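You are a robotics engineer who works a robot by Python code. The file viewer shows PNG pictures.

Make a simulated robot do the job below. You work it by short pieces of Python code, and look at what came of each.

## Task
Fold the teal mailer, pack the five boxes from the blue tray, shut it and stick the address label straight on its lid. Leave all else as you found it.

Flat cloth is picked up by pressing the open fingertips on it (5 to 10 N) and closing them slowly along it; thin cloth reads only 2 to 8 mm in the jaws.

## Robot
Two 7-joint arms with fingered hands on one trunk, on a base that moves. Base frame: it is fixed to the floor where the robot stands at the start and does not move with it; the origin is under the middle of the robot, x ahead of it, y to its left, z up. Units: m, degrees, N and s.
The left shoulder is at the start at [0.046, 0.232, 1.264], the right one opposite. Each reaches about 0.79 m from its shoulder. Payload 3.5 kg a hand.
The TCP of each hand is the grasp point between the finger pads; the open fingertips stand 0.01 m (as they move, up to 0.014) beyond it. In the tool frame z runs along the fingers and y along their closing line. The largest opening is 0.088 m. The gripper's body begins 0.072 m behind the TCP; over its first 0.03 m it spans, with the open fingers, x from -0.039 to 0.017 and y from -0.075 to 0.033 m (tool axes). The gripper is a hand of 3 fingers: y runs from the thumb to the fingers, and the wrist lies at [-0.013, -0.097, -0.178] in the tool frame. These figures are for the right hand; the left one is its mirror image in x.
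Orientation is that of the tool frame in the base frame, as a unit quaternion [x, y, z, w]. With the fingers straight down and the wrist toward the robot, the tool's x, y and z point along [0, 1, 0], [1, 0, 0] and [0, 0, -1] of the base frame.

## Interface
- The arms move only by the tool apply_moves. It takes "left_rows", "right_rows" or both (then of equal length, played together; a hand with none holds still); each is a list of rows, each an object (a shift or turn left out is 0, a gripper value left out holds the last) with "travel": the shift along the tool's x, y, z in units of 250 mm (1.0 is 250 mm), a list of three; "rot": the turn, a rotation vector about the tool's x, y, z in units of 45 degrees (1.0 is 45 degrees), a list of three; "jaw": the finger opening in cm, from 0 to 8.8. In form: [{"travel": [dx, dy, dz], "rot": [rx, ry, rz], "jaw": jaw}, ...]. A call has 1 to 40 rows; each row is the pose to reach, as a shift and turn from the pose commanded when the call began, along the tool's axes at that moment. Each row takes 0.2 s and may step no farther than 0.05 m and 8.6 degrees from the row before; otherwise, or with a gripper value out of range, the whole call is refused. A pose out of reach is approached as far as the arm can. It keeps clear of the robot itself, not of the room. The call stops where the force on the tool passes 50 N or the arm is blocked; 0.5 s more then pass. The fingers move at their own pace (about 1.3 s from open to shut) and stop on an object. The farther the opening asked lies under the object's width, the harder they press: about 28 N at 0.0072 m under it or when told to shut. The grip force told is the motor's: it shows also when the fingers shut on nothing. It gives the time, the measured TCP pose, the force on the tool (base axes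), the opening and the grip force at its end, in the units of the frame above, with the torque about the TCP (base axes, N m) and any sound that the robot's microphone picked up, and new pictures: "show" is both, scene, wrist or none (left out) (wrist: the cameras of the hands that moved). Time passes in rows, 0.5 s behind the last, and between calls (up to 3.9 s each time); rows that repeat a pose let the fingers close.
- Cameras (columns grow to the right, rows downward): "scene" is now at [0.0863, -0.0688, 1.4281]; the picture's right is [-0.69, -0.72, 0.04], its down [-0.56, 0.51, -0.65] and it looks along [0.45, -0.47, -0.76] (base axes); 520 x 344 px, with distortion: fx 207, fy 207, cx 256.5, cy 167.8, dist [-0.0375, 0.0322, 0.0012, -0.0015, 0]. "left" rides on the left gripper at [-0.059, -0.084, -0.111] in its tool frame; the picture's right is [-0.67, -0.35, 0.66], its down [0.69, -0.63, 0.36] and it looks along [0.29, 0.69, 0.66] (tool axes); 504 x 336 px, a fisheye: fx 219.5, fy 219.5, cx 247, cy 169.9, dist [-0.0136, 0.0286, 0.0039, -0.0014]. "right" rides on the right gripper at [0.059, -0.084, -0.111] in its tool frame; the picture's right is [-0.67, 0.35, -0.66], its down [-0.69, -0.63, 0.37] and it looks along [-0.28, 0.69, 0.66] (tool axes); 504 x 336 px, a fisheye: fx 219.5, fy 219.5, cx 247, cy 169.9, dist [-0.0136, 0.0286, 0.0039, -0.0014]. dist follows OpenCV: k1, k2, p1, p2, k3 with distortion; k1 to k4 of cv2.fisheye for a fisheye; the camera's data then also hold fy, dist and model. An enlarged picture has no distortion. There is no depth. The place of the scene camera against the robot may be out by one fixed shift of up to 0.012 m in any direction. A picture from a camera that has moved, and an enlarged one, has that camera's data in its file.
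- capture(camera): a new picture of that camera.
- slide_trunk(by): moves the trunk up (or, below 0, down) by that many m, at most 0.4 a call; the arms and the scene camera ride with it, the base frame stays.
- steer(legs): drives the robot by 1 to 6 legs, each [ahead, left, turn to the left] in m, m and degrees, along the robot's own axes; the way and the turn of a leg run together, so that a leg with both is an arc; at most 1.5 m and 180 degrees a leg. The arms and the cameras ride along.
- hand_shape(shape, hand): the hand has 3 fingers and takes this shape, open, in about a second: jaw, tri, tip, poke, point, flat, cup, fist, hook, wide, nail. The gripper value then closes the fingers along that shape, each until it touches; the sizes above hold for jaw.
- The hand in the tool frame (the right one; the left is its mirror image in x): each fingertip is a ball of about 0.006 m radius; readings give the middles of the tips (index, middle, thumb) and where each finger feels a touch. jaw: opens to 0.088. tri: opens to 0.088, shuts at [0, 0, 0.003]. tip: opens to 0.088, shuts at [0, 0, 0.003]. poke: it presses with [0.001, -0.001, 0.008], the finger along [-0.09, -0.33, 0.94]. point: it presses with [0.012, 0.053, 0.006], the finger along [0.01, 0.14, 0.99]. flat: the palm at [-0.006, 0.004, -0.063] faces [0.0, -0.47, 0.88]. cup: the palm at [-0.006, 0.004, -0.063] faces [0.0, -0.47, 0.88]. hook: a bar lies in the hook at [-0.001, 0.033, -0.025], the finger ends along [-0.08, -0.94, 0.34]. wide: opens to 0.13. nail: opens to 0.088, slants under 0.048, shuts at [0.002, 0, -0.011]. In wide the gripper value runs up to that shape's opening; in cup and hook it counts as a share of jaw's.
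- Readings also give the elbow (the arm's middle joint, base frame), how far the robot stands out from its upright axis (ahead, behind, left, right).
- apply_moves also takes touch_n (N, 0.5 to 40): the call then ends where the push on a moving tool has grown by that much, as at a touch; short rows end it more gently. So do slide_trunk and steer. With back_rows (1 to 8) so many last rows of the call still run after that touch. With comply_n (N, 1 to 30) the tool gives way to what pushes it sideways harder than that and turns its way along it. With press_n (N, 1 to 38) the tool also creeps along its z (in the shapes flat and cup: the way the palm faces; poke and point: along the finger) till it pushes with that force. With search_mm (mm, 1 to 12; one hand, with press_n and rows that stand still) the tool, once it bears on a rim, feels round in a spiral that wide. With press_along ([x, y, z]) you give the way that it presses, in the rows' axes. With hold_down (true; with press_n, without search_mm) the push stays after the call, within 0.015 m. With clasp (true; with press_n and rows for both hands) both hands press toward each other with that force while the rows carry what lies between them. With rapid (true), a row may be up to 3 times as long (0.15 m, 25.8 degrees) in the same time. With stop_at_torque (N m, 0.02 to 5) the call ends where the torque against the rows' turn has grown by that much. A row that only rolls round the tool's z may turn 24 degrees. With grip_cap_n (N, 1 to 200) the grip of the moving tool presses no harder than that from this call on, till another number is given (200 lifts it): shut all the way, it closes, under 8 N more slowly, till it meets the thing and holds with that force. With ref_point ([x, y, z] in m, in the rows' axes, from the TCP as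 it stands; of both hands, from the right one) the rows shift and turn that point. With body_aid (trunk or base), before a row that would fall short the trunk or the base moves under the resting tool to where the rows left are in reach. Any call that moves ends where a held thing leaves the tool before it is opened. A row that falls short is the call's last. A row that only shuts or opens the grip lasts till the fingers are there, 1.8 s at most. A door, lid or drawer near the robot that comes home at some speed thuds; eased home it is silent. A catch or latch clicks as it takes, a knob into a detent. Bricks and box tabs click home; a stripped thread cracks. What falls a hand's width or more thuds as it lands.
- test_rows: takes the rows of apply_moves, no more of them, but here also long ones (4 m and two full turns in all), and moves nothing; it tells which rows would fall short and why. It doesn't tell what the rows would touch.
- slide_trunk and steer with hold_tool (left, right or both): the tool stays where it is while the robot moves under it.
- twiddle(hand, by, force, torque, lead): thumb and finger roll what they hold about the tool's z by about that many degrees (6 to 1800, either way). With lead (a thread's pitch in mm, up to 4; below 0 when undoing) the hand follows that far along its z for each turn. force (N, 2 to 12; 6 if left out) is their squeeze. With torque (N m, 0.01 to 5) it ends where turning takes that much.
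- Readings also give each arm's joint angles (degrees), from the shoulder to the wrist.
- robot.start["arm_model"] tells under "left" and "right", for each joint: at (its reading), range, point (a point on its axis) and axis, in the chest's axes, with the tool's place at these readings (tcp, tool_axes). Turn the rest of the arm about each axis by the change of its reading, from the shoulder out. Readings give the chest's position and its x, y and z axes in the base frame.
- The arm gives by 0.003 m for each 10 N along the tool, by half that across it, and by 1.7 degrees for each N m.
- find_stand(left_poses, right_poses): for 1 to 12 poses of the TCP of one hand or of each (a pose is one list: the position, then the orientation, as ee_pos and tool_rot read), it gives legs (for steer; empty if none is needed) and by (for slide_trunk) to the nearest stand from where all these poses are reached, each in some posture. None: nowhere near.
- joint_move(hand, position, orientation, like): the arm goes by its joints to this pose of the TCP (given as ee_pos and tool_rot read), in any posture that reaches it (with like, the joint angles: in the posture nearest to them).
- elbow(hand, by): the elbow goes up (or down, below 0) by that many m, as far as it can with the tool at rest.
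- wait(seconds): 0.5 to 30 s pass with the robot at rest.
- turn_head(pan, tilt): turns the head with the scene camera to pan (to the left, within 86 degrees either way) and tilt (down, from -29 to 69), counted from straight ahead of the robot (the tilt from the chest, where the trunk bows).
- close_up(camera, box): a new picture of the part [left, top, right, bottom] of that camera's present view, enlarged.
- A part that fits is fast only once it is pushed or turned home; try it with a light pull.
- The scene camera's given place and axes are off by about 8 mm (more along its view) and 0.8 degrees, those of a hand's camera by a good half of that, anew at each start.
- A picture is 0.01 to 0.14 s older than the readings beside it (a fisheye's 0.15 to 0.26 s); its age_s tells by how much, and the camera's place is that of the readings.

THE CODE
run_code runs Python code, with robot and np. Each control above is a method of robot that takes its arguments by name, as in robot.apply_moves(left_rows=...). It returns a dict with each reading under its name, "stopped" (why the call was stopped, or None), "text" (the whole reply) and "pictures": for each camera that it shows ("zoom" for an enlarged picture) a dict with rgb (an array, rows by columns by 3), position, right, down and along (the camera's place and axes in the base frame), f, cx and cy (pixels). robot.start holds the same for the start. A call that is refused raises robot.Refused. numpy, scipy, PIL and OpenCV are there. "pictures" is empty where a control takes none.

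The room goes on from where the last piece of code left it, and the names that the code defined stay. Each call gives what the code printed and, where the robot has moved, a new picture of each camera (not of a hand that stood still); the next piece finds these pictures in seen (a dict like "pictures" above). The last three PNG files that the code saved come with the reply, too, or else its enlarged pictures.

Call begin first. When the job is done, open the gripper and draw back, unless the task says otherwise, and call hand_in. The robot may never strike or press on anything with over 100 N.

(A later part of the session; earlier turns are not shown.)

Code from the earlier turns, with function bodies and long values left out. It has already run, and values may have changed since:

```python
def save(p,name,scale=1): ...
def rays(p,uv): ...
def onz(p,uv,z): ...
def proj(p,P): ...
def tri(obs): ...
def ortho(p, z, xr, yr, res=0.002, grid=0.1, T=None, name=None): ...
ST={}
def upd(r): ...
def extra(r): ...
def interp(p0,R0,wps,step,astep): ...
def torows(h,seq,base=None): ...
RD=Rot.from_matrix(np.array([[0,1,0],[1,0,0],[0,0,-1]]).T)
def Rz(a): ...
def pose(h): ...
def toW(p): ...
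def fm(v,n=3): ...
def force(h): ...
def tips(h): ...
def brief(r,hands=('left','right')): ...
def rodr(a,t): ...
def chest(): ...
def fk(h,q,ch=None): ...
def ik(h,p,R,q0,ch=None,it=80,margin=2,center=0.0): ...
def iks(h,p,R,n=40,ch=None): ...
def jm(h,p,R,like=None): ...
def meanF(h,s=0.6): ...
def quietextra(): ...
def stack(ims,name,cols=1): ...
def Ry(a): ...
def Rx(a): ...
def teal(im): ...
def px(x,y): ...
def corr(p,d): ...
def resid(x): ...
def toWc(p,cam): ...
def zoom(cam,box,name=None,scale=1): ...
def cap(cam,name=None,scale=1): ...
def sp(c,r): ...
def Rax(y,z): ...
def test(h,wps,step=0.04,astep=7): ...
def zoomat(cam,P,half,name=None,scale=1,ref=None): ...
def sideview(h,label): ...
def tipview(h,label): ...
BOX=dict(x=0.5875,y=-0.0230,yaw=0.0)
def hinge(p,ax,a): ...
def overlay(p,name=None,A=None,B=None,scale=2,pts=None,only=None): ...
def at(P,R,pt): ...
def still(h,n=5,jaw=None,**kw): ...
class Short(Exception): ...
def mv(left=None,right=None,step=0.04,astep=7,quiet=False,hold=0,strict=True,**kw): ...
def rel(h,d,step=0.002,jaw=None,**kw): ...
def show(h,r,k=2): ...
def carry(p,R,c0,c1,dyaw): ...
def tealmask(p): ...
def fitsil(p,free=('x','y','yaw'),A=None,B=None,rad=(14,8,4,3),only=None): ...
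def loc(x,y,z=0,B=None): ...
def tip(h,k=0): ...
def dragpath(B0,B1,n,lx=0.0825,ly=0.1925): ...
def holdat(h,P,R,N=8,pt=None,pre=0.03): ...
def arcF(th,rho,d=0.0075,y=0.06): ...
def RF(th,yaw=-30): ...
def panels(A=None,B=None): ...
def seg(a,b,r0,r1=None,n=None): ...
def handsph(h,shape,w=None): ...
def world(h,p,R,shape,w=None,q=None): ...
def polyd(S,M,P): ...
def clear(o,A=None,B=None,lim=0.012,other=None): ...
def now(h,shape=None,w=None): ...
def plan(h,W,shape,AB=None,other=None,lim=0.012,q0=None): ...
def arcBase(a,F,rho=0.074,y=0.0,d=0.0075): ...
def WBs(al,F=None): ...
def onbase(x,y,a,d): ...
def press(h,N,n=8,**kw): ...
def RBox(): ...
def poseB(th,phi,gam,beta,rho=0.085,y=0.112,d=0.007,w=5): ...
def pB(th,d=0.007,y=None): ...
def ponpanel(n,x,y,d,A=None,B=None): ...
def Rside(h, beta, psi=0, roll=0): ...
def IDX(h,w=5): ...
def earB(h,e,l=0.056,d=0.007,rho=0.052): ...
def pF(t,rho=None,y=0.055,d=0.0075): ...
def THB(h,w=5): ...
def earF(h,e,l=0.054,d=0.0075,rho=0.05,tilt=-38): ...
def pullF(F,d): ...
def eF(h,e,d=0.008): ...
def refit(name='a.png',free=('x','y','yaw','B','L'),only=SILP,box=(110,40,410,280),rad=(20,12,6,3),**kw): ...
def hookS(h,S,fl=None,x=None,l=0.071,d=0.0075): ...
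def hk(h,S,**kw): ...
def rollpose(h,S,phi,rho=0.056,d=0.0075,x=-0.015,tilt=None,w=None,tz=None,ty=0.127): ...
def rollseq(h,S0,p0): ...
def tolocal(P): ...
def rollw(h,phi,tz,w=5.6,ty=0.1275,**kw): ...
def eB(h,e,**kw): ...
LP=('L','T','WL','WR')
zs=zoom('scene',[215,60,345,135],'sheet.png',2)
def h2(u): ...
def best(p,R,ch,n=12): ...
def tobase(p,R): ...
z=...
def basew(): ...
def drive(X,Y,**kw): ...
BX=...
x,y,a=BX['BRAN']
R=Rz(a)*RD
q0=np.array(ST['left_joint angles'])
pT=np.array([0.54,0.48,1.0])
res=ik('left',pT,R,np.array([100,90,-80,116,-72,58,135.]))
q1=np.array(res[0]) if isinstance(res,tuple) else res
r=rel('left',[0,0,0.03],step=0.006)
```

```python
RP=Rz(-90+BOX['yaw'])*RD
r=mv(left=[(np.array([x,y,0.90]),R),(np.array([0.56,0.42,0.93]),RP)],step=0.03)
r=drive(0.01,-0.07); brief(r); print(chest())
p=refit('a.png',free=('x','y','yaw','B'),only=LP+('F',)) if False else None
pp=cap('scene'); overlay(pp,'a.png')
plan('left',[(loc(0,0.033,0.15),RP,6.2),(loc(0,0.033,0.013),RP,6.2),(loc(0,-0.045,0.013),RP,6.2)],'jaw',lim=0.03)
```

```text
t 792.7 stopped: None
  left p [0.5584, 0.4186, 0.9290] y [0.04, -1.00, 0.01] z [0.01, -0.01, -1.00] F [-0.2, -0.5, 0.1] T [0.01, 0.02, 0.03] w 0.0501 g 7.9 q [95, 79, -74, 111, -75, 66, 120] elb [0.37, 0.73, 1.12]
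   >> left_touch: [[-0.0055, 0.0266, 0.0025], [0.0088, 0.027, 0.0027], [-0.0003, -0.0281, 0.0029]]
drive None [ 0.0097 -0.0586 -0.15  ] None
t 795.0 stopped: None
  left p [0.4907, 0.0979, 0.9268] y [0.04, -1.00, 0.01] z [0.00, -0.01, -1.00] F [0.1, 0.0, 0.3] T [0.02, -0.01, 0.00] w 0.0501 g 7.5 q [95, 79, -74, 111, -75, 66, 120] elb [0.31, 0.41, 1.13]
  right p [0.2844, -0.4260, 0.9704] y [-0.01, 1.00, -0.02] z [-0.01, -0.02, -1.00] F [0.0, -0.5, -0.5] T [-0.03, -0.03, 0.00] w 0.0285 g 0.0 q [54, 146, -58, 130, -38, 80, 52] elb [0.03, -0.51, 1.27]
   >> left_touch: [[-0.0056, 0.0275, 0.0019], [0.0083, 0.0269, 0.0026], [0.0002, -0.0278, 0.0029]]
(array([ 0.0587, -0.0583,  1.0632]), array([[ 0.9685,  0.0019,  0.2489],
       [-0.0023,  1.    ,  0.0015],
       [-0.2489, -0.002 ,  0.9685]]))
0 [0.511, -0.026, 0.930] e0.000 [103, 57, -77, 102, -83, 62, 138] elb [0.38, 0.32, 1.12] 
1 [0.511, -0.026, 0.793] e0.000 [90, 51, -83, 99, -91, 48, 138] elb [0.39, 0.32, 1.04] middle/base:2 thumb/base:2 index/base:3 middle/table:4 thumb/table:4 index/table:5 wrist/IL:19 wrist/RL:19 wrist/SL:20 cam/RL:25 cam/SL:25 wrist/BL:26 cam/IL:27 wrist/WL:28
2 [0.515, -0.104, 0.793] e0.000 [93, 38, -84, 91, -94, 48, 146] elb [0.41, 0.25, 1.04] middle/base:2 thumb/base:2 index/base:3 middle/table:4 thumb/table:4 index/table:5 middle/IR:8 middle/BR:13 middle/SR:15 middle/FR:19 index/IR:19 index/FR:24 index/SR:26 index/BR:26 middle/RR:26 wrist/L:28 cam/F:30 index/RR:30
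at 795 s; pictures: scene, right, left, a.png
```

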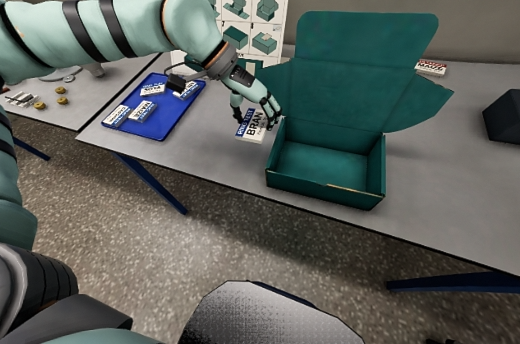

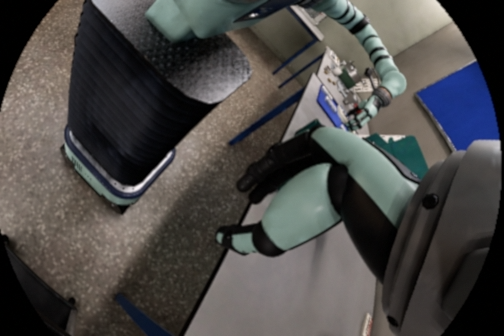

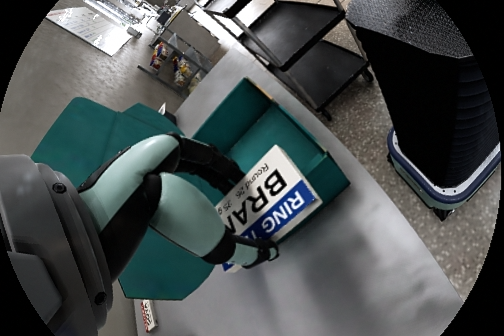

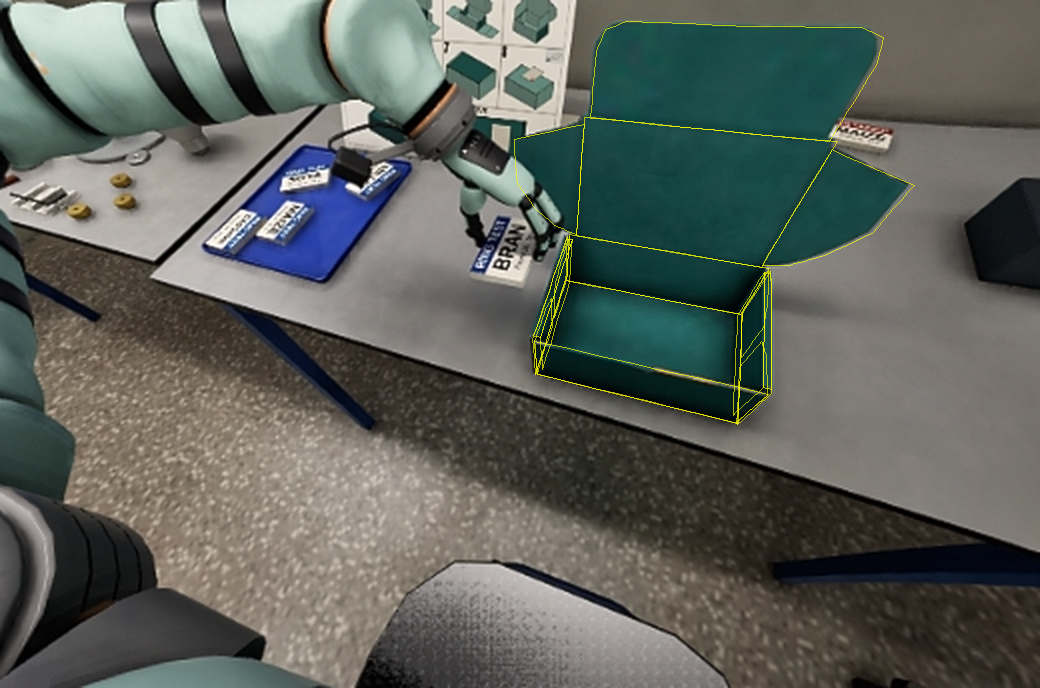

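```python
YL,YR=0.038,-0.040
def place(yy,level,xx=0.0,Rp=None):
    Rp=RP if Rp is None else Rp
    zc=0.0125+0.0098*level
    mv(left=[(loc(xx,yy,0.148),Rp)],step=0.03,quiet=True)
    r=mv(left=[(loc(xx,yy,zc+0.012),Rp)],step=0.015,touch_n=None) if False else mv(left=[(loc(xx,yy,zc+0.010),Rp)],step=0.012)
    r=mv(left=[(loc(xx,yy,zc-0.005),Rp)],step=0.0012,touch_n=3,strict=False)
    return r
r=place(YL,0)
zoomat('left',pose('left')[0],90,'a.png',2);
```

```text
t 799.2 stopped: None
  left p [0.5113, -0.0227, 0.8039] y [0.05, -1.00, -0.01] z [-0.00, 0.01, -1.00] F [0.2, 1.2, -0.7] T [0.02, -0.00, -0.01] w 0.0501 g 8.3 q [90, 53, -82, 101, -91, 50, 138] elb [0.38, 0.32, 1.05]
   >> left_touch: [[-0.0054, 0.0277, 0.0024], [0.0091, 0.0268, 0.0034], [-0.0003, -0.0281, 0.0033]]
t 801.9 stopped: stopped in row 11 (left hand): the force on the tool changed by as much as was asked; the commanded pose now lies on the row's line, as far along as the tool got
  left p [0.5109, -0.0212, 0.7926] y [0.05, -1.00, -0.00] z [-0.00, 0.00, -1.00] F [1.0, -0.9, 2.0] T [-0.04, -0.03, -0.01] w 0.0501 g 8.0 q [90, 53, -83, 100, -90, 48, 138] elb [0.38, 0.32, 1.05]
   >> left_touch: [[-0.0049, 0.0271, 0.0035], [0.009, 0.0293, 0.0061], [0.0003, -0.0275, 0.0028]]
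   >> stopped in row 11 (left hand): the force on the tool changed by as much as was asked; the commanded pose now lies on the row's line, as far along as the tool got
at 802 s; pictures: scene, left, a.png
```

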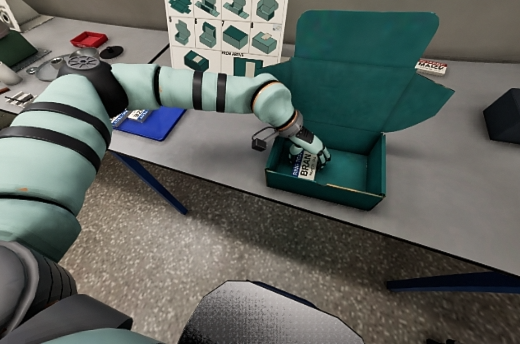

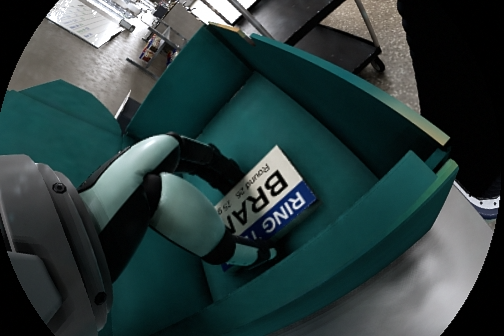

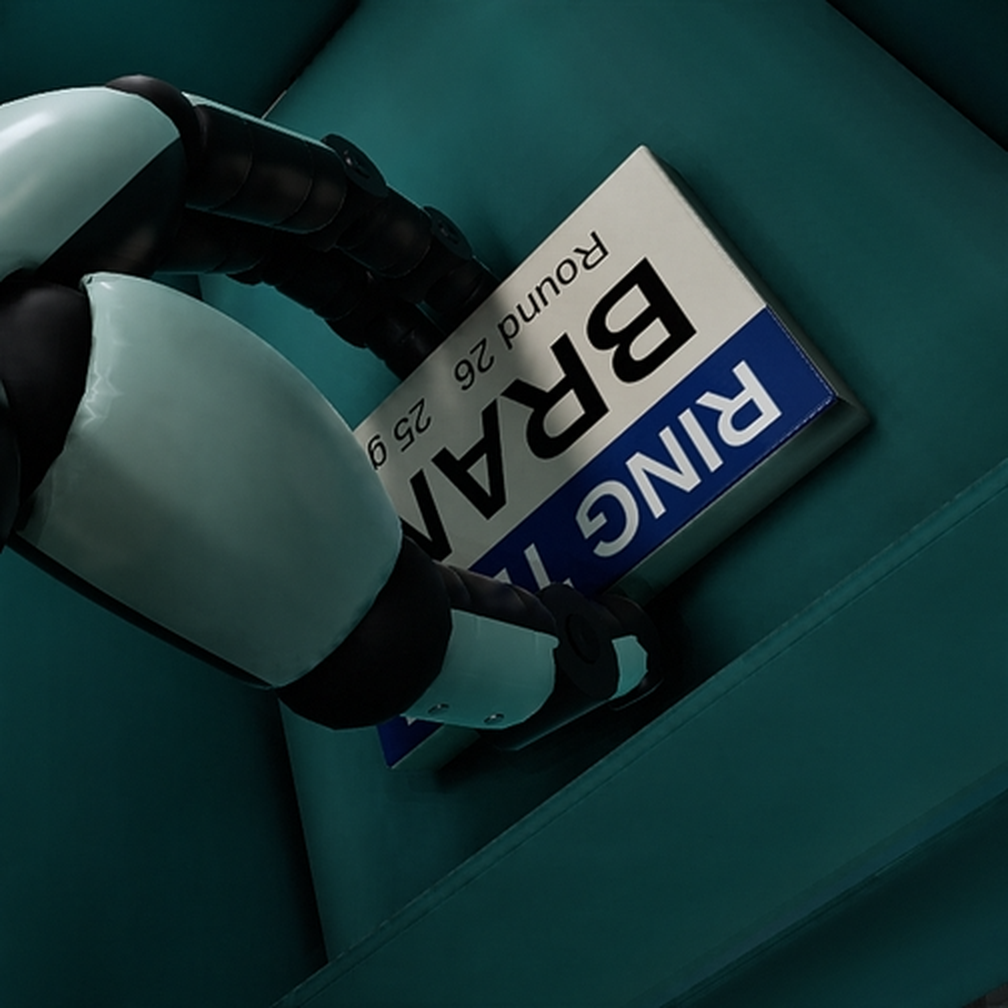

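```python
def release():
    p,R_=pose('left')
    r=mv(left=[(p+np.array([0,0,0.0015]),R_,6.1)],hold=3)
    mv(left=[(p+np.array([0,0,0.02]),R_,6.1)],step=0.007,quiet=True)
    r=mv(left=[(np.array([p[0],p[1],0.93]),R_,6.1)],step=0.025)
    return r
def totray():
    mv(left=[(np.array([0.49,0.10,0.94]),RP,6.6)],step=0.04,quiet=True)
    r=drive(0.075,0.26)
    return r
release()
cap('scene','a.png',2)
totray()
x,y,a=BX['MAIZE']; R=Rz(a)*RD
r=mv(left=[(np.array([x,y,0.90]),R,6.6),(np.array([x,y,0.812]),R,6.6)],step=0.03,hold=2)
print(tips('left'))
zoomat('scene',np.array([x,y,0.79]),30,'b.png',2);
```

```text
t 803.0 stopped: None
  left p [0.5117, -0.0212, 0.7946] y [0.05, -1.00, -0.00] z [-0.00, 0.00, -1.00] F [0.1, -0.5, -1.4] T [0.01, 0.05, -0.01] w 0.0601 g 0.1 q [90, 53, -83, 101, -90, 48, 138] elb [0.38, 0.32, 1.05]
   >> left_mean force: [0.06, 0.15, -0.36]
   >> right_mean force: [0.3, 0.11, 0.22]
t 805.6 stopped: None
  left p [0.5114, -0.0235, 0.9314] y [0.05, -1.00, -0.00] z [0.00, 0.00, -1.00] F [-0.4, -0.4, -1.4] T [0.02, -0.01, -0.03] w 0.0603 g 0.0 q [103, 59, -76, 103, -83, 62, 138] elb [0.38, 0.32, 1.12]
drive None [ 0.0755  0.2655 -0.55  ] None
t 811.6 stopped: None
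  left p [0.5679, 0.5384, 0.8121] y [-0.00, -1.00, -0.00] z [0.00, 0.00, -1.00] F [0.1, -0.5, 0.3] T [-0.01, -0.00, 0.01] w 0.066 g 0.1 q [76, 84, -75, 99, -69, 66, 88] elb [0.33, 0.76, 1.08]
   >> left_mean force: [-0.02, -0.2, -0.65]
   >> right_mean force: [-0.09, -0.21, -0.16]
[[0.5628 0.4997 0.8089]
 [0.5772 0.4994 0.8089]
 [0.5678 0.5791 0.8095]]
at 812 s; pictures: scene, right, left, a.png, b.png
```

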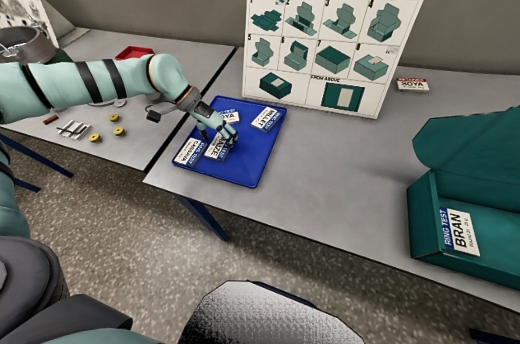

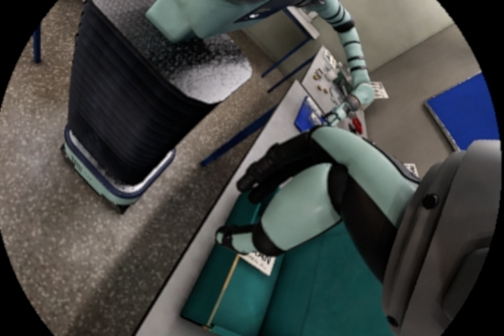

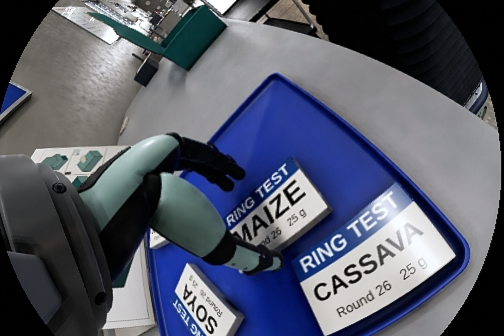

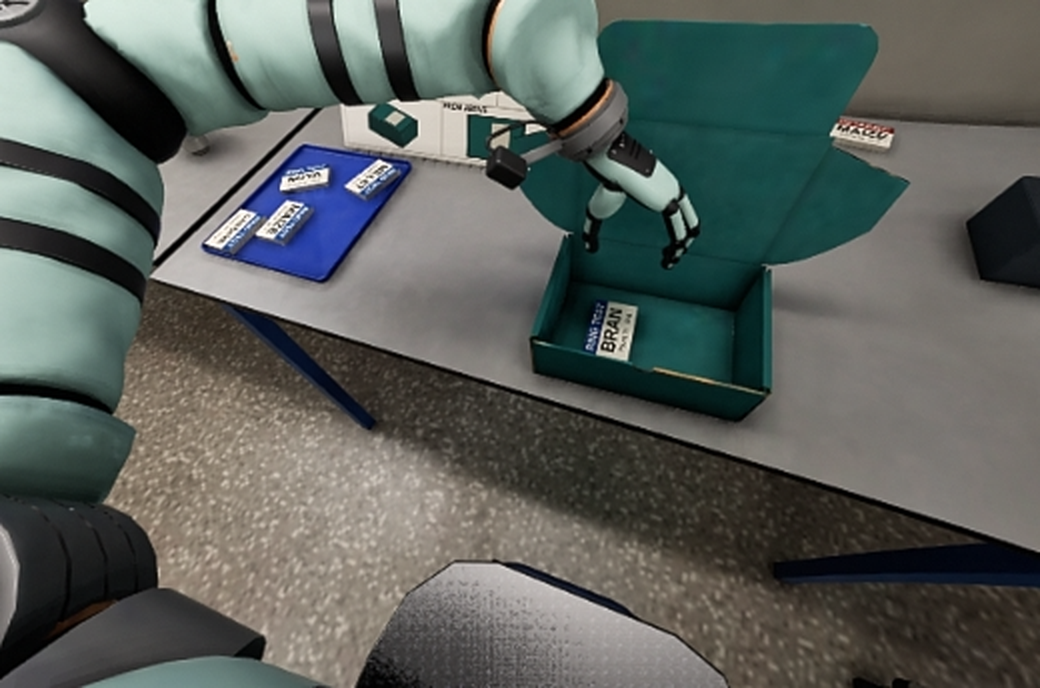

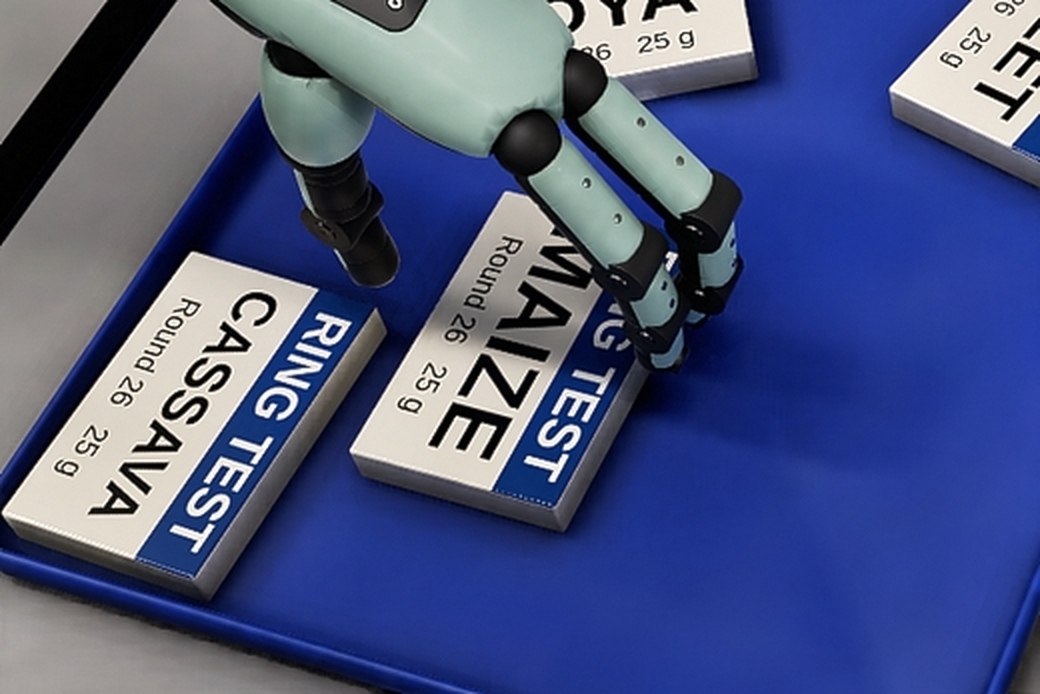

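```python
def pick(x,y,R,jaw=6.4):
    mv(left=[(np.array([x,y,0.805]),R,jaw)],step=0.01,hold=2,quiet=True)
    r=mv(left=[(np.array([x,y,0.787]),R,jaw)],step=0.0012,touch_n=3,strict=False)
    z=pose('left')[0][2]
    if z>0.7965: 
        print('touch too high',z); return False
    r=still('left',6,jaw=4.5,grip_cap_n=8)
    r=rel('left',[0,0,0.03],step=0.006)
    return 0.045<r['left_width']<0.056
ok=pick(x+0.008,y-0.004,R); print(ok)
zoomat('left',pose('left')[0],80,'a.png',2);
```

```text
t 815.4 stopped: stopped in row 12 (left hand): the force on the tool changed by as much as was asked; the commanded pose now lies on the row's line, as far along as the tool got
  left p [0.5746, 0.5347, 0.7937] y [0.00, -1.00, 0.00] z [0.00, -0.00, -1.00] F [0.3, 1.2, 1.8] T [-0.10, -0.02, -0.01] w 0.0639 g 0.0 q [75, 81, -75, 96, -69, 64, 87] elb [0.34, 0.76, 1.07]
   >> left_touch: [-, [0.0075, 0.0375, 0.0104], -]
   >> stopped in row 12 (left hand): the force on the tool changed by as much as was asked; the commanded pose now lies on the row's line, as far along as the tool got
t 817.4 stopped: None
  left p [0.5741, 0.5350, 0.7938] y [0.00, -1.00, 0.00] z [0.00, -0.00, -1.00] F [-0.1, 0.6, 1.8] T [-0.02, 0.01, -0.03] w 0.0501 g 7.6 q [75, 81, -75, 96, -69, 64, 87] elb [0.34, 0.75, 1.07]
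   >> left_mean force: [-0.22, -0.06, 1.34]
   >> left_touch: [[-0.0051, 0.0275, 0.0036], [0.0094, 0.0292, 0.0042], [0.0002, -0.0276, 0.003]]
   >> right_mean force: [-0.16, 0.05, -0.04]
t 818.7 stopped: None
  left p [0.5750, 0.5363, 0.8243] y [0.00, -1.00, 0.00] z [-0.01, -0.00, -1.00] F [-0.8, 0.3, -1.2] T [0.00, 0.04, 0.06] w 0.0501 g 8.1 q [77, 83, -74, 97, -69, 68, 88] elb [0.34, 0.76, 1.08]
   >> left_touch: [[-0.0053, 0.0278, 0.0041], [0.0089, 0.0272, 0.0026], [0.0002, -0.0286, 0.003]]
True
at 819 s; pictures: scene, left, a.png
```

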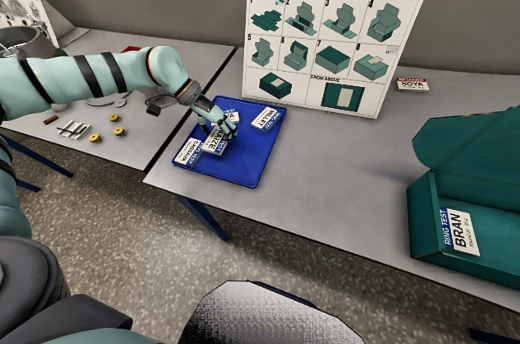

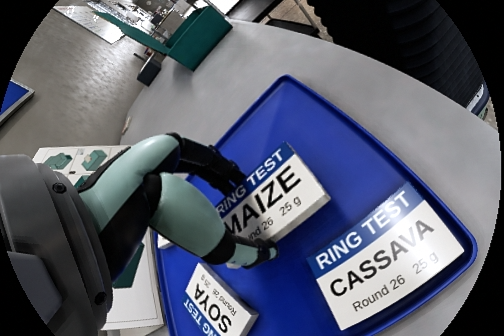

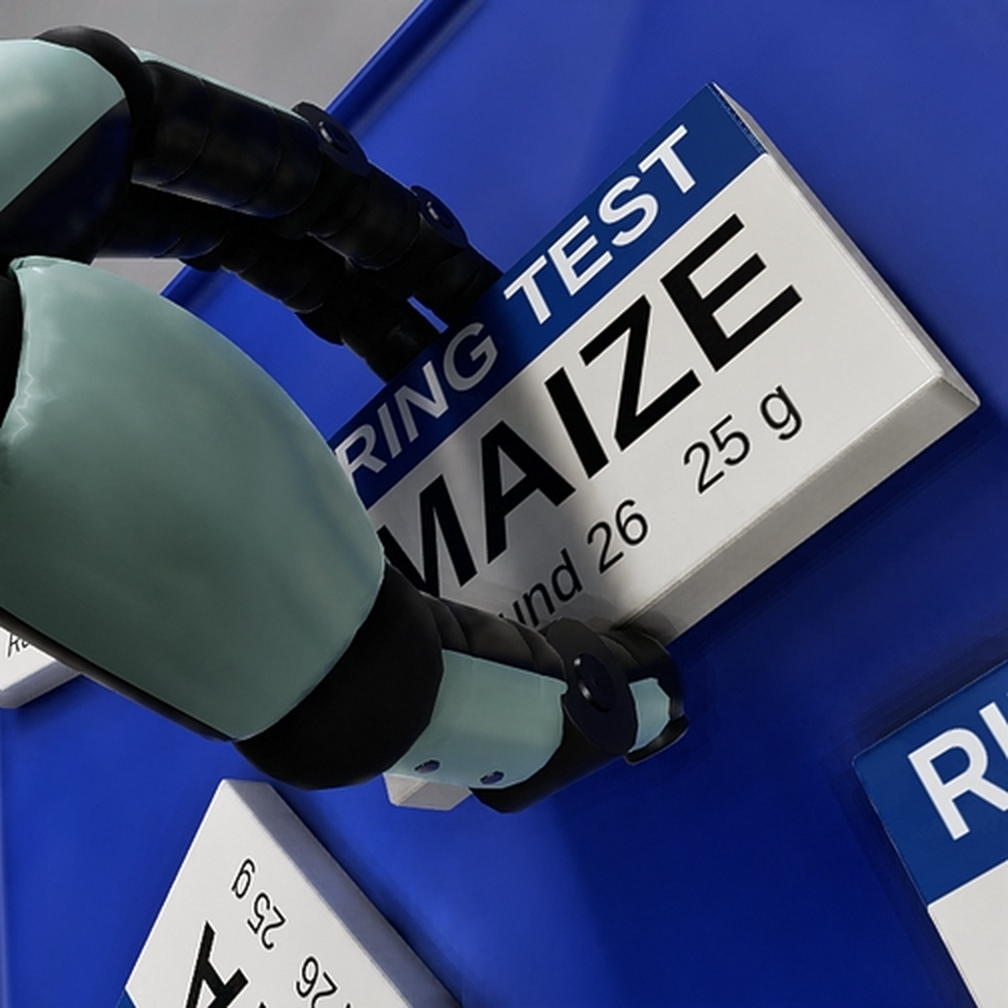

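```python
def tobox():
    p,R_=pose('left')
    mv(left=[(np.array([p[0],p[1],0.90]),R_),(np.array([0.56,0.42,0.93]),RP)],step=0.03,quiet=True)
    r=drive(0.01,-0.07)
    assert 0.045<r['left_width']<0.056
tobox()
r=place(YR,0,xx=0.006)
if pose('left')[0][2]<0.796:
    release(); cap('scene','a.png',2); totray()
    x,y,a=BX['MILLET']; R=Rz(a)*RD
    W=[(np.array([0.64,0.45,0.92]),R,6.4),(np.array([x-0.008,y+0.003,0.86]),R,6.4),(np.array([x-0.008,y+0.003,0.793]),R,6.4)]
    print(test('left',W)); plan('left',W,'jaw',lim=0.04)
```

```text
drive None [ 0.0086 -0.0687 -0.25  ] None
t 828.0 stopped: None
  left p [0.5206, -0.1006, 0.8014] y [0.05, -1.00, 0.00] z [-0.00, -0.00, -1.00] F [-0.6, 0.5, -0.3] T [0.00, 0.02, 0.02] w 0.0504 g 8.5 q [91, 42, -80, 94, -95, 52, 143] elb [0.40, 0.25, 1.04]
   >> left_touch: [[-0.0058, 0.0267, 0.0035], [0.0103, 0.027, 0.0047], [0.0004, -0.0278, 0.0025]]
t 830.7 stopped: stopped in row 11 (left hand): the force on the tool changed by as much as was asked; the commanded pose now lies on the row's line, as far along as the tool got
  left p [0.5194, -0.1000, 0.7930] y [0.05, -1.00, 0.00] z [-0.00, -0.00, -1.00] F [0.8, 0.2, 0.2] T [0.02, -0.02, -0.03] w 0.0504 g 7.6 q [90, 42, -80, 93, -96, 51, 143] elb [0.41, 0.25, 1.03]
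   >> left_touch: [[-0.0047, 0.027, 0.0029], [0.0104, 0.0269, 0.0042], [0.0006, -0.0278, 0.0028]]
   >> stopped in row 11 (left hand): the force on the tool changed by as much as was asked; the commanded pose now lies on the row's line, as far along as the tool got
t 832.5 stopped: None
  left p [0.5196, -0.0997, 0.7941] y [0.04, -1.00, 0.00] z [-0.00, -0.00, -1.00] F [0.7, 0.2, -0.2] T [0.04, -0.01, -0.01] w 0.0616 g 0.1 q [90, 42, -80, 93, -95, 52, 142] elb [0.40, 0.25, 1.03]
   >> left_mean force: [-0.03, -0.11, -0.16]
   >> right_mean force: [0.11, -0.1, -0.01]
t 834.9 stopped: None
  left p [0.5184, -0.0982, 0.9316] y [0.05, -1.00, 0.00] z [-0.00, -0.00, -1.00] F [0.3, 0.0, -0.2] T [0.01, -0.03, 0.04] w 0.0617 g 0.0 q [102, 48, -73, 96, -89, 64, 143] elb [0.40, 0.26, 1.10]
drive None [0.0762 0.2543 0.25  ] None
every row is in reach
left fingertips at the last pose, as now bent (base frame): [[0.789, 0.093, 0.789], [0.802, 0.084, 0.788], [0.844, 0.15, 0.789]]
0 [0.640, 0.450, 0.920] e0.000 [95, 65, -73, 78, -77, 94, 77] elb [0.43, 0.68, 1.10] 
1 [0.696, 0.449, 0.860] e0.000 [93, 52, -77, 55, -78, 97, 63] elb [0.46, 0.62, 1.06] wrist/SHEET:6 fore/SHEET:8
2 [0.696, 0.449, 0.793] e0.000 [87, 48, -77, 51, -77, 92, 60] elb [0.46, 0.61, 1.03] middle/table:4 thumb/table:4 index/table:5 wrist/SHEET:6 fore/SHEET:8
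at 839 s; pictures: scene, right, left, a.png
```

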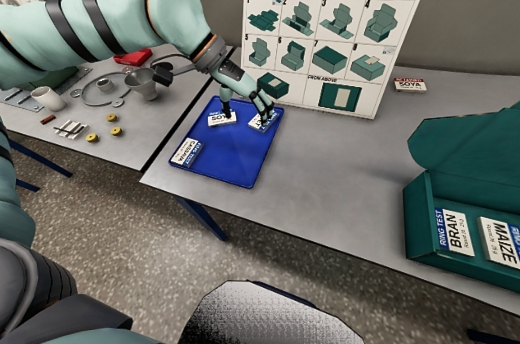

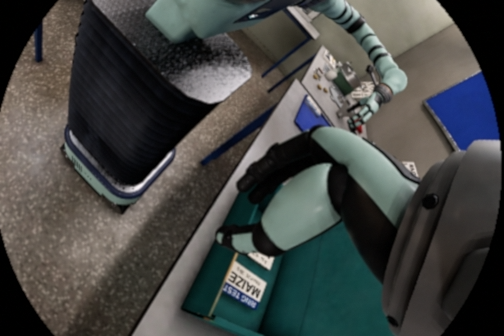

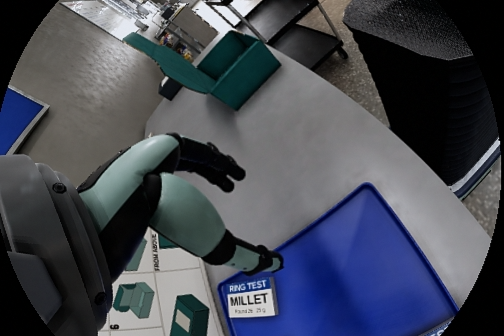

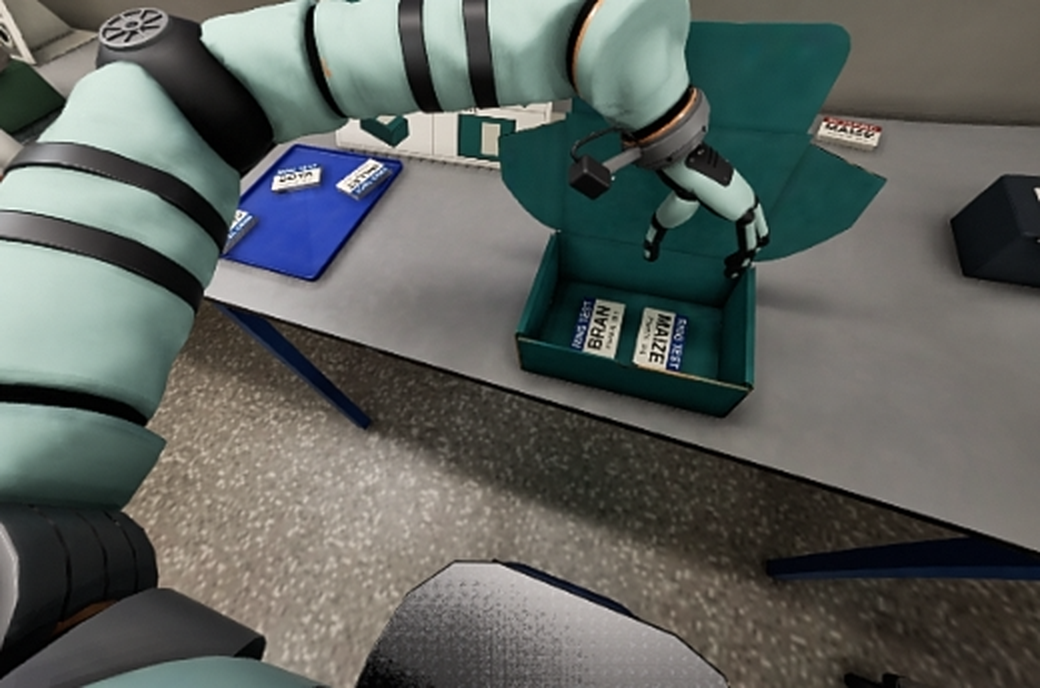

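```python
print(z['position'] if isinstance(z,dict) else z)
try:
    for n,a,b in [('8',(645,355),(741,122)),('6',(336,318),(309,72)),('BL',(186,588),(68,413)),('F',(476,492),(486,292))]:
        print(n,tri([(z,h2(a)),(zs,h2(b))]))
except Exception as e: print(e)
```

```text
0.9
'float' object is not subscriptable
at 839 s; pictures: none, as the robot has not moved
```

```python
zn=zoom('scene',[235,0,425,126],'a.png',2)
```

```text
at 839 s; pictures: a.png
```

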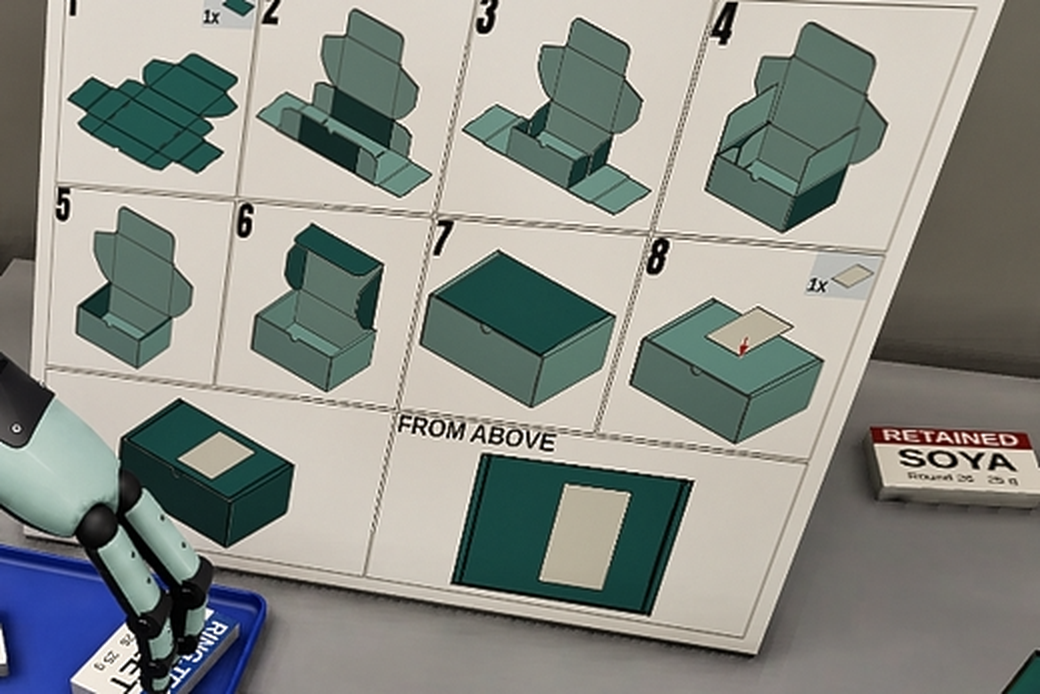

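```python
for n,a,b in [('8',(657,256),(741,122)),('6',(244,221),(309,72)),('5',(63,204),(112,47)),('BR',(755,653),(880,553)),('7top',(498,250),(577,110))]:
    print(n,tri([(zn,h2(a)),(zs,h2(b))]))
```

```text
8 (array([0.8804, 0.2476, 0.9348]), [0.0002, 0.0002])
6 (array([0.8778, 0.4504, 0.9331]), [0.0003, 0.0003])
5 (array([0.8708, 0.5492, 0.9362]), [0.0002, 0.0002])
BR (array([0.7974, 0.1423, 0.7842]), [0.0004, 0.0004])
7top (array([0.8762, 0.3204, 0.9326]), [0.0, 0.0])
at 839 s; pictures: none, as the robot has not moved
```

```python
x,y,a=BX['MILLET']; R=Rz(a)*RD
ux=R.apply([1,0,0]); uy=R.apply([0,1,0])
g=np.array([x,y,0])-0.011*ux-0.002*uy
r=mv(left=[(np.array([0.64,0.45,0.92]),R,6.4),(np.array([g[0],g[1],0.86]),R,6.4),(np.array([g[0],g[1],0.806]),R,6.4)],step=0.025,hold=2)
print(tips('left'))
zz=zoomat('scene',np.array([x,y,0.79]),25,'b.png',2)
zl=zoomat('left',np.array([x,y,0.79]),80,'a.png',2);
```

```text
t 842.0 stopped: None
  left p [0.6944, 0.4492, 0.8037] y [-0.27, -0.96, -0.01] z [-0.00, 0.01, -1.00] F [0.4, 0.5, -0.4] T [-0.02, 0.02, -0.01] w 0.0646 g 0.1 q [88, 50, -76, 53, -79, 93, 61] elb [0.45, 0.62, 1.04]
   >> left_mean force: [0.29, -0.12, -0.14]
   >> right_mean force: [0.32, -0.11, 0.51]
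[[0.6802 0.4144 0.8004]
 [0.6941 0.4099 0.8011]
 [0.705  0.4863 0.801 ]]
at 842 s; pictures: scene, left, b.png, a.png
```

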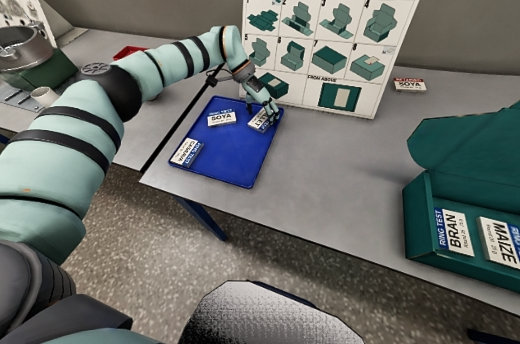

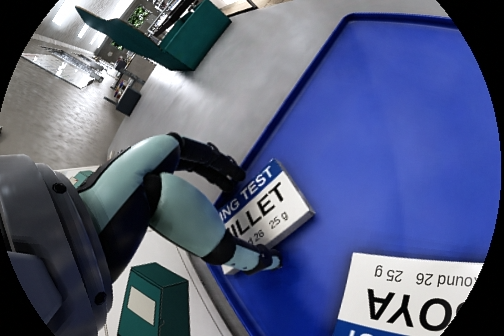

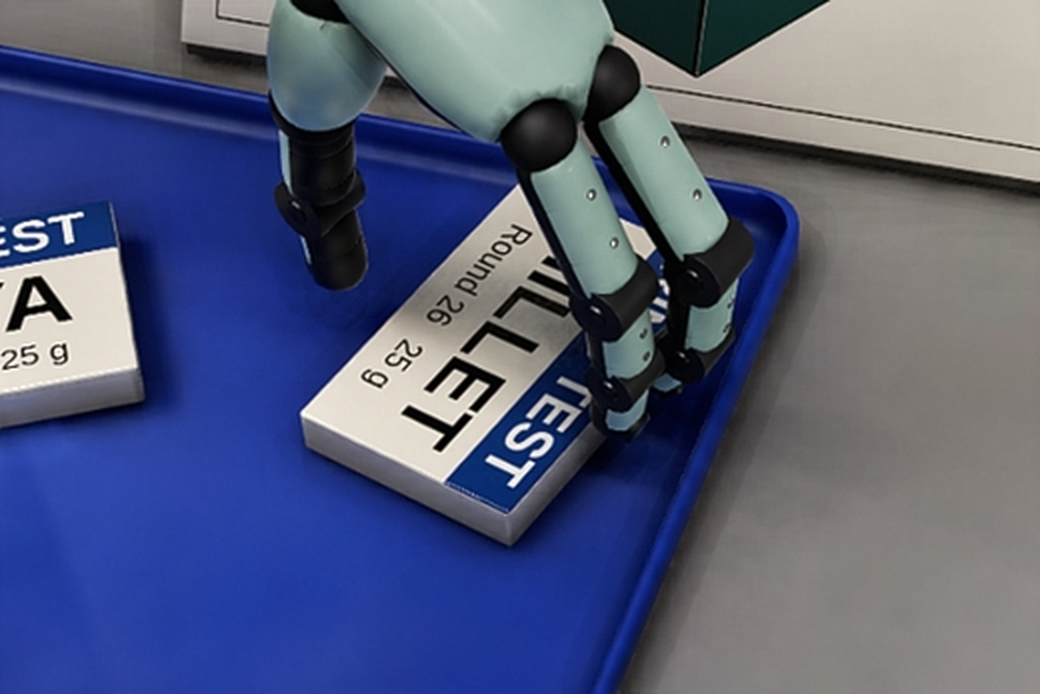

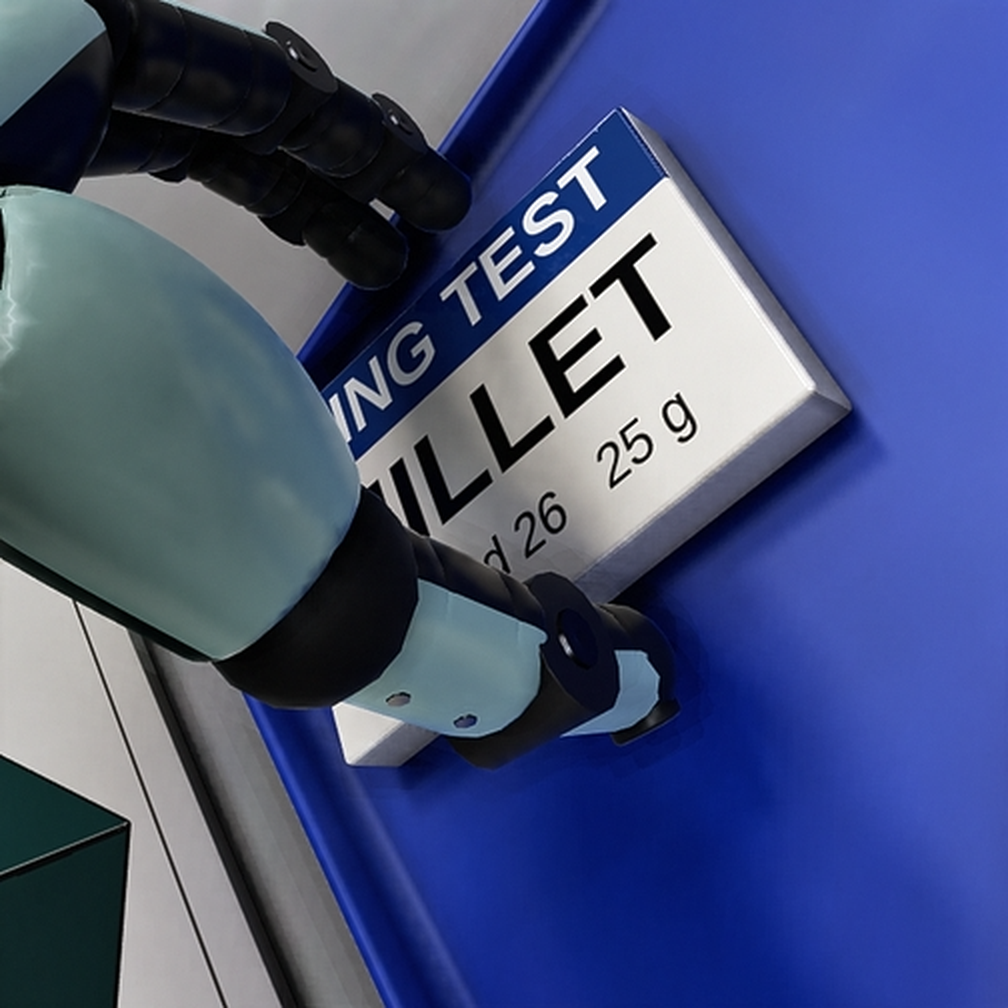

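```python
ok=pick(g[0],g[1],R); print(ok)
zoomat('left',pose('left')[0],80,'a.png',2);
```

```text
t 846.0 stopped: stopped in row 14 (left hand): the force on the tool changed by as much as was asked; the commanded pose now lies on the row's line, as far along as the tool got
  left p [0.6918, 0.4505, 0.7931] y [-0.27, -0.96, 0.00] z [0.00, -0.00, -1.00] F [-0.6, 0.3, -0.3] T [-0.03, -0.00, 0.02] w 0.0645 g 0.0 q [86, 49, -76, 53, -78, 92, 61] elb [0.46, 0.62, 1.03]
   >> left_touch: [-, [0.0068, 0.0375, 0.0107], -]
   >> stopped in row 14 (left hand): the force on the tool changed by as much as was asked; the commanded pose now lies on the row's line, as far along as the tool got
t 847.5 stopped: None
  left p [0.6916, 0.4507, 0.7932] y [-0.27, -0.96, 0.00] z [0.00, -0.00, -1.00] F [-0.1, -0.6, 2.2] T [-0.05, 0.01, -0.01] w 0.0504 g 8.0 q [86, 49, -76, 53, -78, 92, 61] elb [0.46, 0.62, 1.03]
   >> left_mean force: [-0.07, -0.08, 1.25]
   >> left_touch: [[-0.0047, 0.027, 0.0045], [0.0083, 0.0307, 0.0059], [0.0, -0.0269, 0.0033]]
   >> right_mean force: [-0.11, -0.07, 0.11]
t 849.0 stopped: None
  left p [0.6931, 0.4505, 0.8229] y [-0.27, -0.96, 0.00] z [0.00, -0.00, -1.00] F [-0.1, 0.5, 0.1] T [0.00, -0.01, -0.01] w 0.0503 g 7.5 q [89, 51, -76, 55, -79, 94, 62] elb [0.46, 0.63, 1.05]
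   >> left_touch: [[-0.0047, 0.0273, 0.0035], [0.0089, 0.0276, 0.0023], [0.0002, -0.027, 0.0026]]
True
at 849 s; pictures: scene, left, a.png
```

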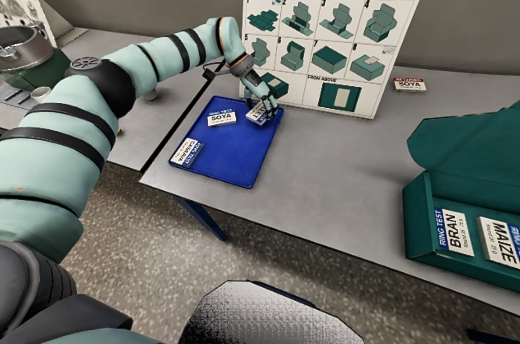

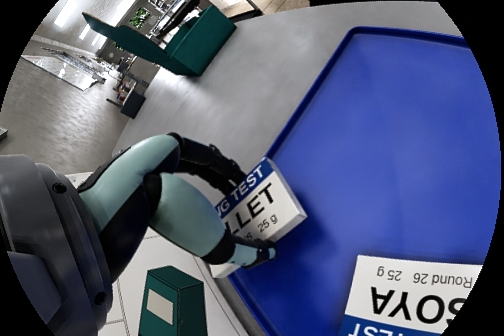

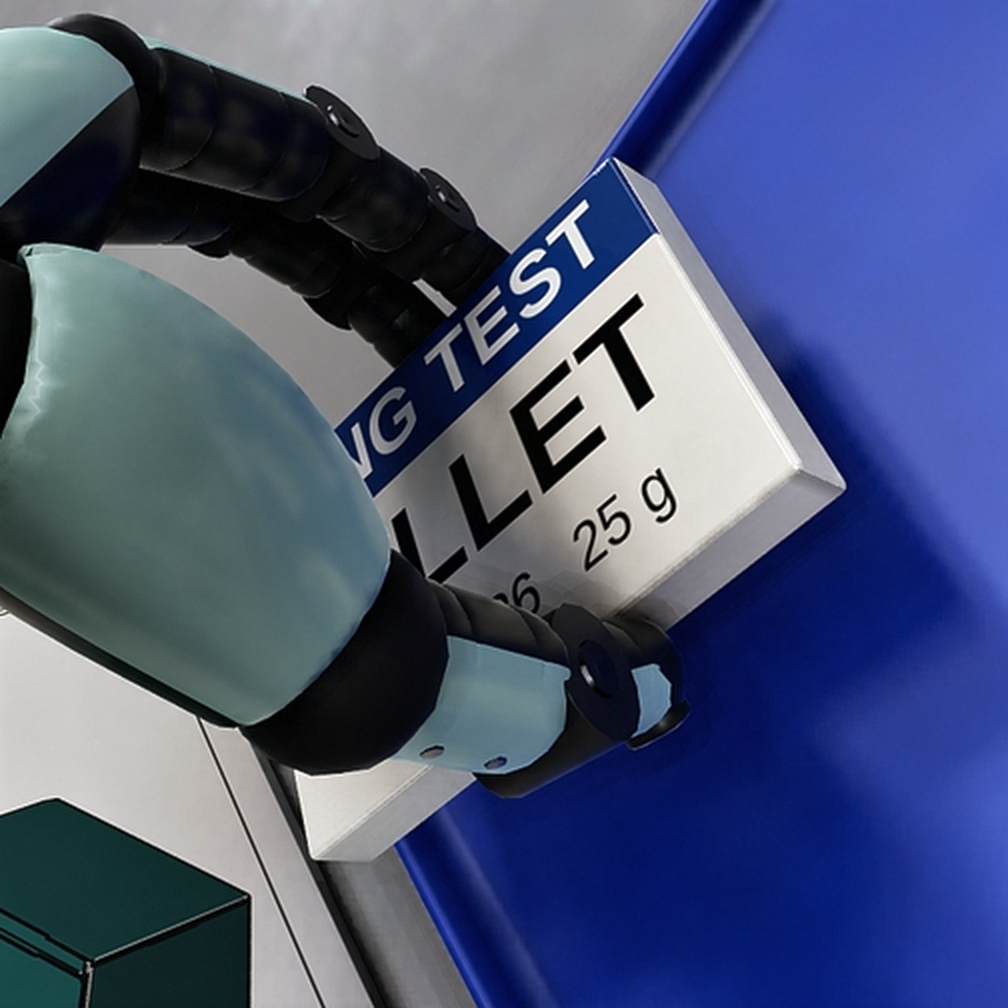

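```python
tobox()
r=place(YL,1,xx=-0.011)
zoomat('left',pose('left')[0],90,'b.png',2)
if pose('left')[0][2]<0.8055:
    release(); zoomat('scene',loc(0,0,0.02),60,'a.png',2); totray()
    x,y,a=BX['SOYA']; R=Rz(a)*RD
    W=[(np.array([0.62,0.52,0.92]),Rz(-45)*RD,6.6),(np.array([0.66,0.56,0.90]),Rz(0)*RD,6.6),(np.array([x,y,0.86]),R,6.6),(np.array([x,y,0.793]),R,6.6)]
    print(test('left',W)); plan('left',W,'jaw',lim=0.02)
```

```text
drive None [ 0.0113 -0.0773 -0.25  ] None
t 857.3 stopped: None
  left p [0.4985, -0.0206, 0.8148] y [0.04, -1.00, -0.00] z [0.00, 0.00, -1.00] F [0.1, -0.4, 0.2] T [-0.01, -0.02, -0.01] w 0.0495 g 8.2 q [84, 58, -73, 106, -96, 56, 138] elb [0.37, 0.33, 1.04]
   >> left_touch: [[-0.0044, 0.027, 0.0033], [0.0092, 0.0272, 0.0028], [0.0, -0.0276, 0.0017]]
t 860.4 stopped: stopped in row 13 (left hand): the force on the tool changed by as much as was asked; the commanded pose now lies on the row's line, as far along as the tool got
  left p [0.5001, -0.0198, 0.8027] y [0.04, -1.00, -0.00] z [0.00, 0.00, -1.00] F [-0.5, -0.1, 1.5] T [-0.01, -0.00, -0.04] w 0.0496 g 8.3 q [83, 57, -74, 106, -96, 55, 137] elb [0.37, 0.33, 1.03]
   >> left_touch: [[-0.0056, 0.0269, 0.003], [0.0095, 0.0272, 0.0033], [0.0001, -0.0282, 0.002]]
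   >> stopped in row 13 (left hand): the force on the tool changed by as much as was asked; the commanded pose now lies on the row's line, as far along as the tool got
t 861.4 stopped: None
  left p [0.5016, -0.0208, 0.8044] y [0.04, -1.00, -0.00] z [0.00, 0.00, -1.00] F [0.1, -0.4, 0.0] T [0.00, 0.01, 0.02] w 0.0609 g 0.0 q [83, 57, -74, 105, -96, 55, 137] elb [0.37, 0.32, 1.03]
   >> left_mean force: [-0.16, -0.04, -0.04]
   >> right_mean force: [-0.01, -0.03, 0.03]
t 864.0 stopped: None
  left p [0.4996, -0.0189, 0.9302] y [0.04, -1.00, -0.00] z [0.00, 0.00, -1.00] F [-0.6, -0.9, -1.0] T [-0.01, -0.02, -0.01] w 0.0612 g 0.1 q [95, 62, -67, 108, -89, 68, 137] elb [0.37, 0.33, 1.10]
drive None [ 0.0782  0.2685 -0.55  ] None
left hand would fall short: row 14, 15, 16, 17, 18, 19, 20, 21 (row 14: joint 5, 7 at its end (1 is at the shoulder); short by 0.008 m and 7.0 degrees; another posture of the arm reaches the last pose; with body_aid the robot looks for a place from which the rows are in reach)
left fingertips at the last pose, as now bent (base frame): [[0.891, 0.24, 0.789], [0.89, 0.254, 0.789], [0.813, 0.238, 0.789]]
0 [0.620, 0.520, 0.920] e0.000 [84, 88, -65, 110, -95, 58, 160] elb [0.33, 0.77, 1.11] 
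1 [0.660, 0.560, 0.900] e0.062 [50, 56, -11, 109, -162, 111, 170] elb [0.36, 0.72, 0.94] 
2 [0.675, 0.573, 0.860] e0.243 [48, 54, -15, 110, -162, 117, 170] elb [0.35, 0.71, 0.92] 
3 [0.675, 0.573, 0.793] e0.262 [39, 47, -12, 110, -162, 107, 170] elb [0.33, 0.70, 0.87] middle/table:4 thumb/table:4 index/table:5
at 868 s; pictures: scene, right, left, b.png, a.png
```

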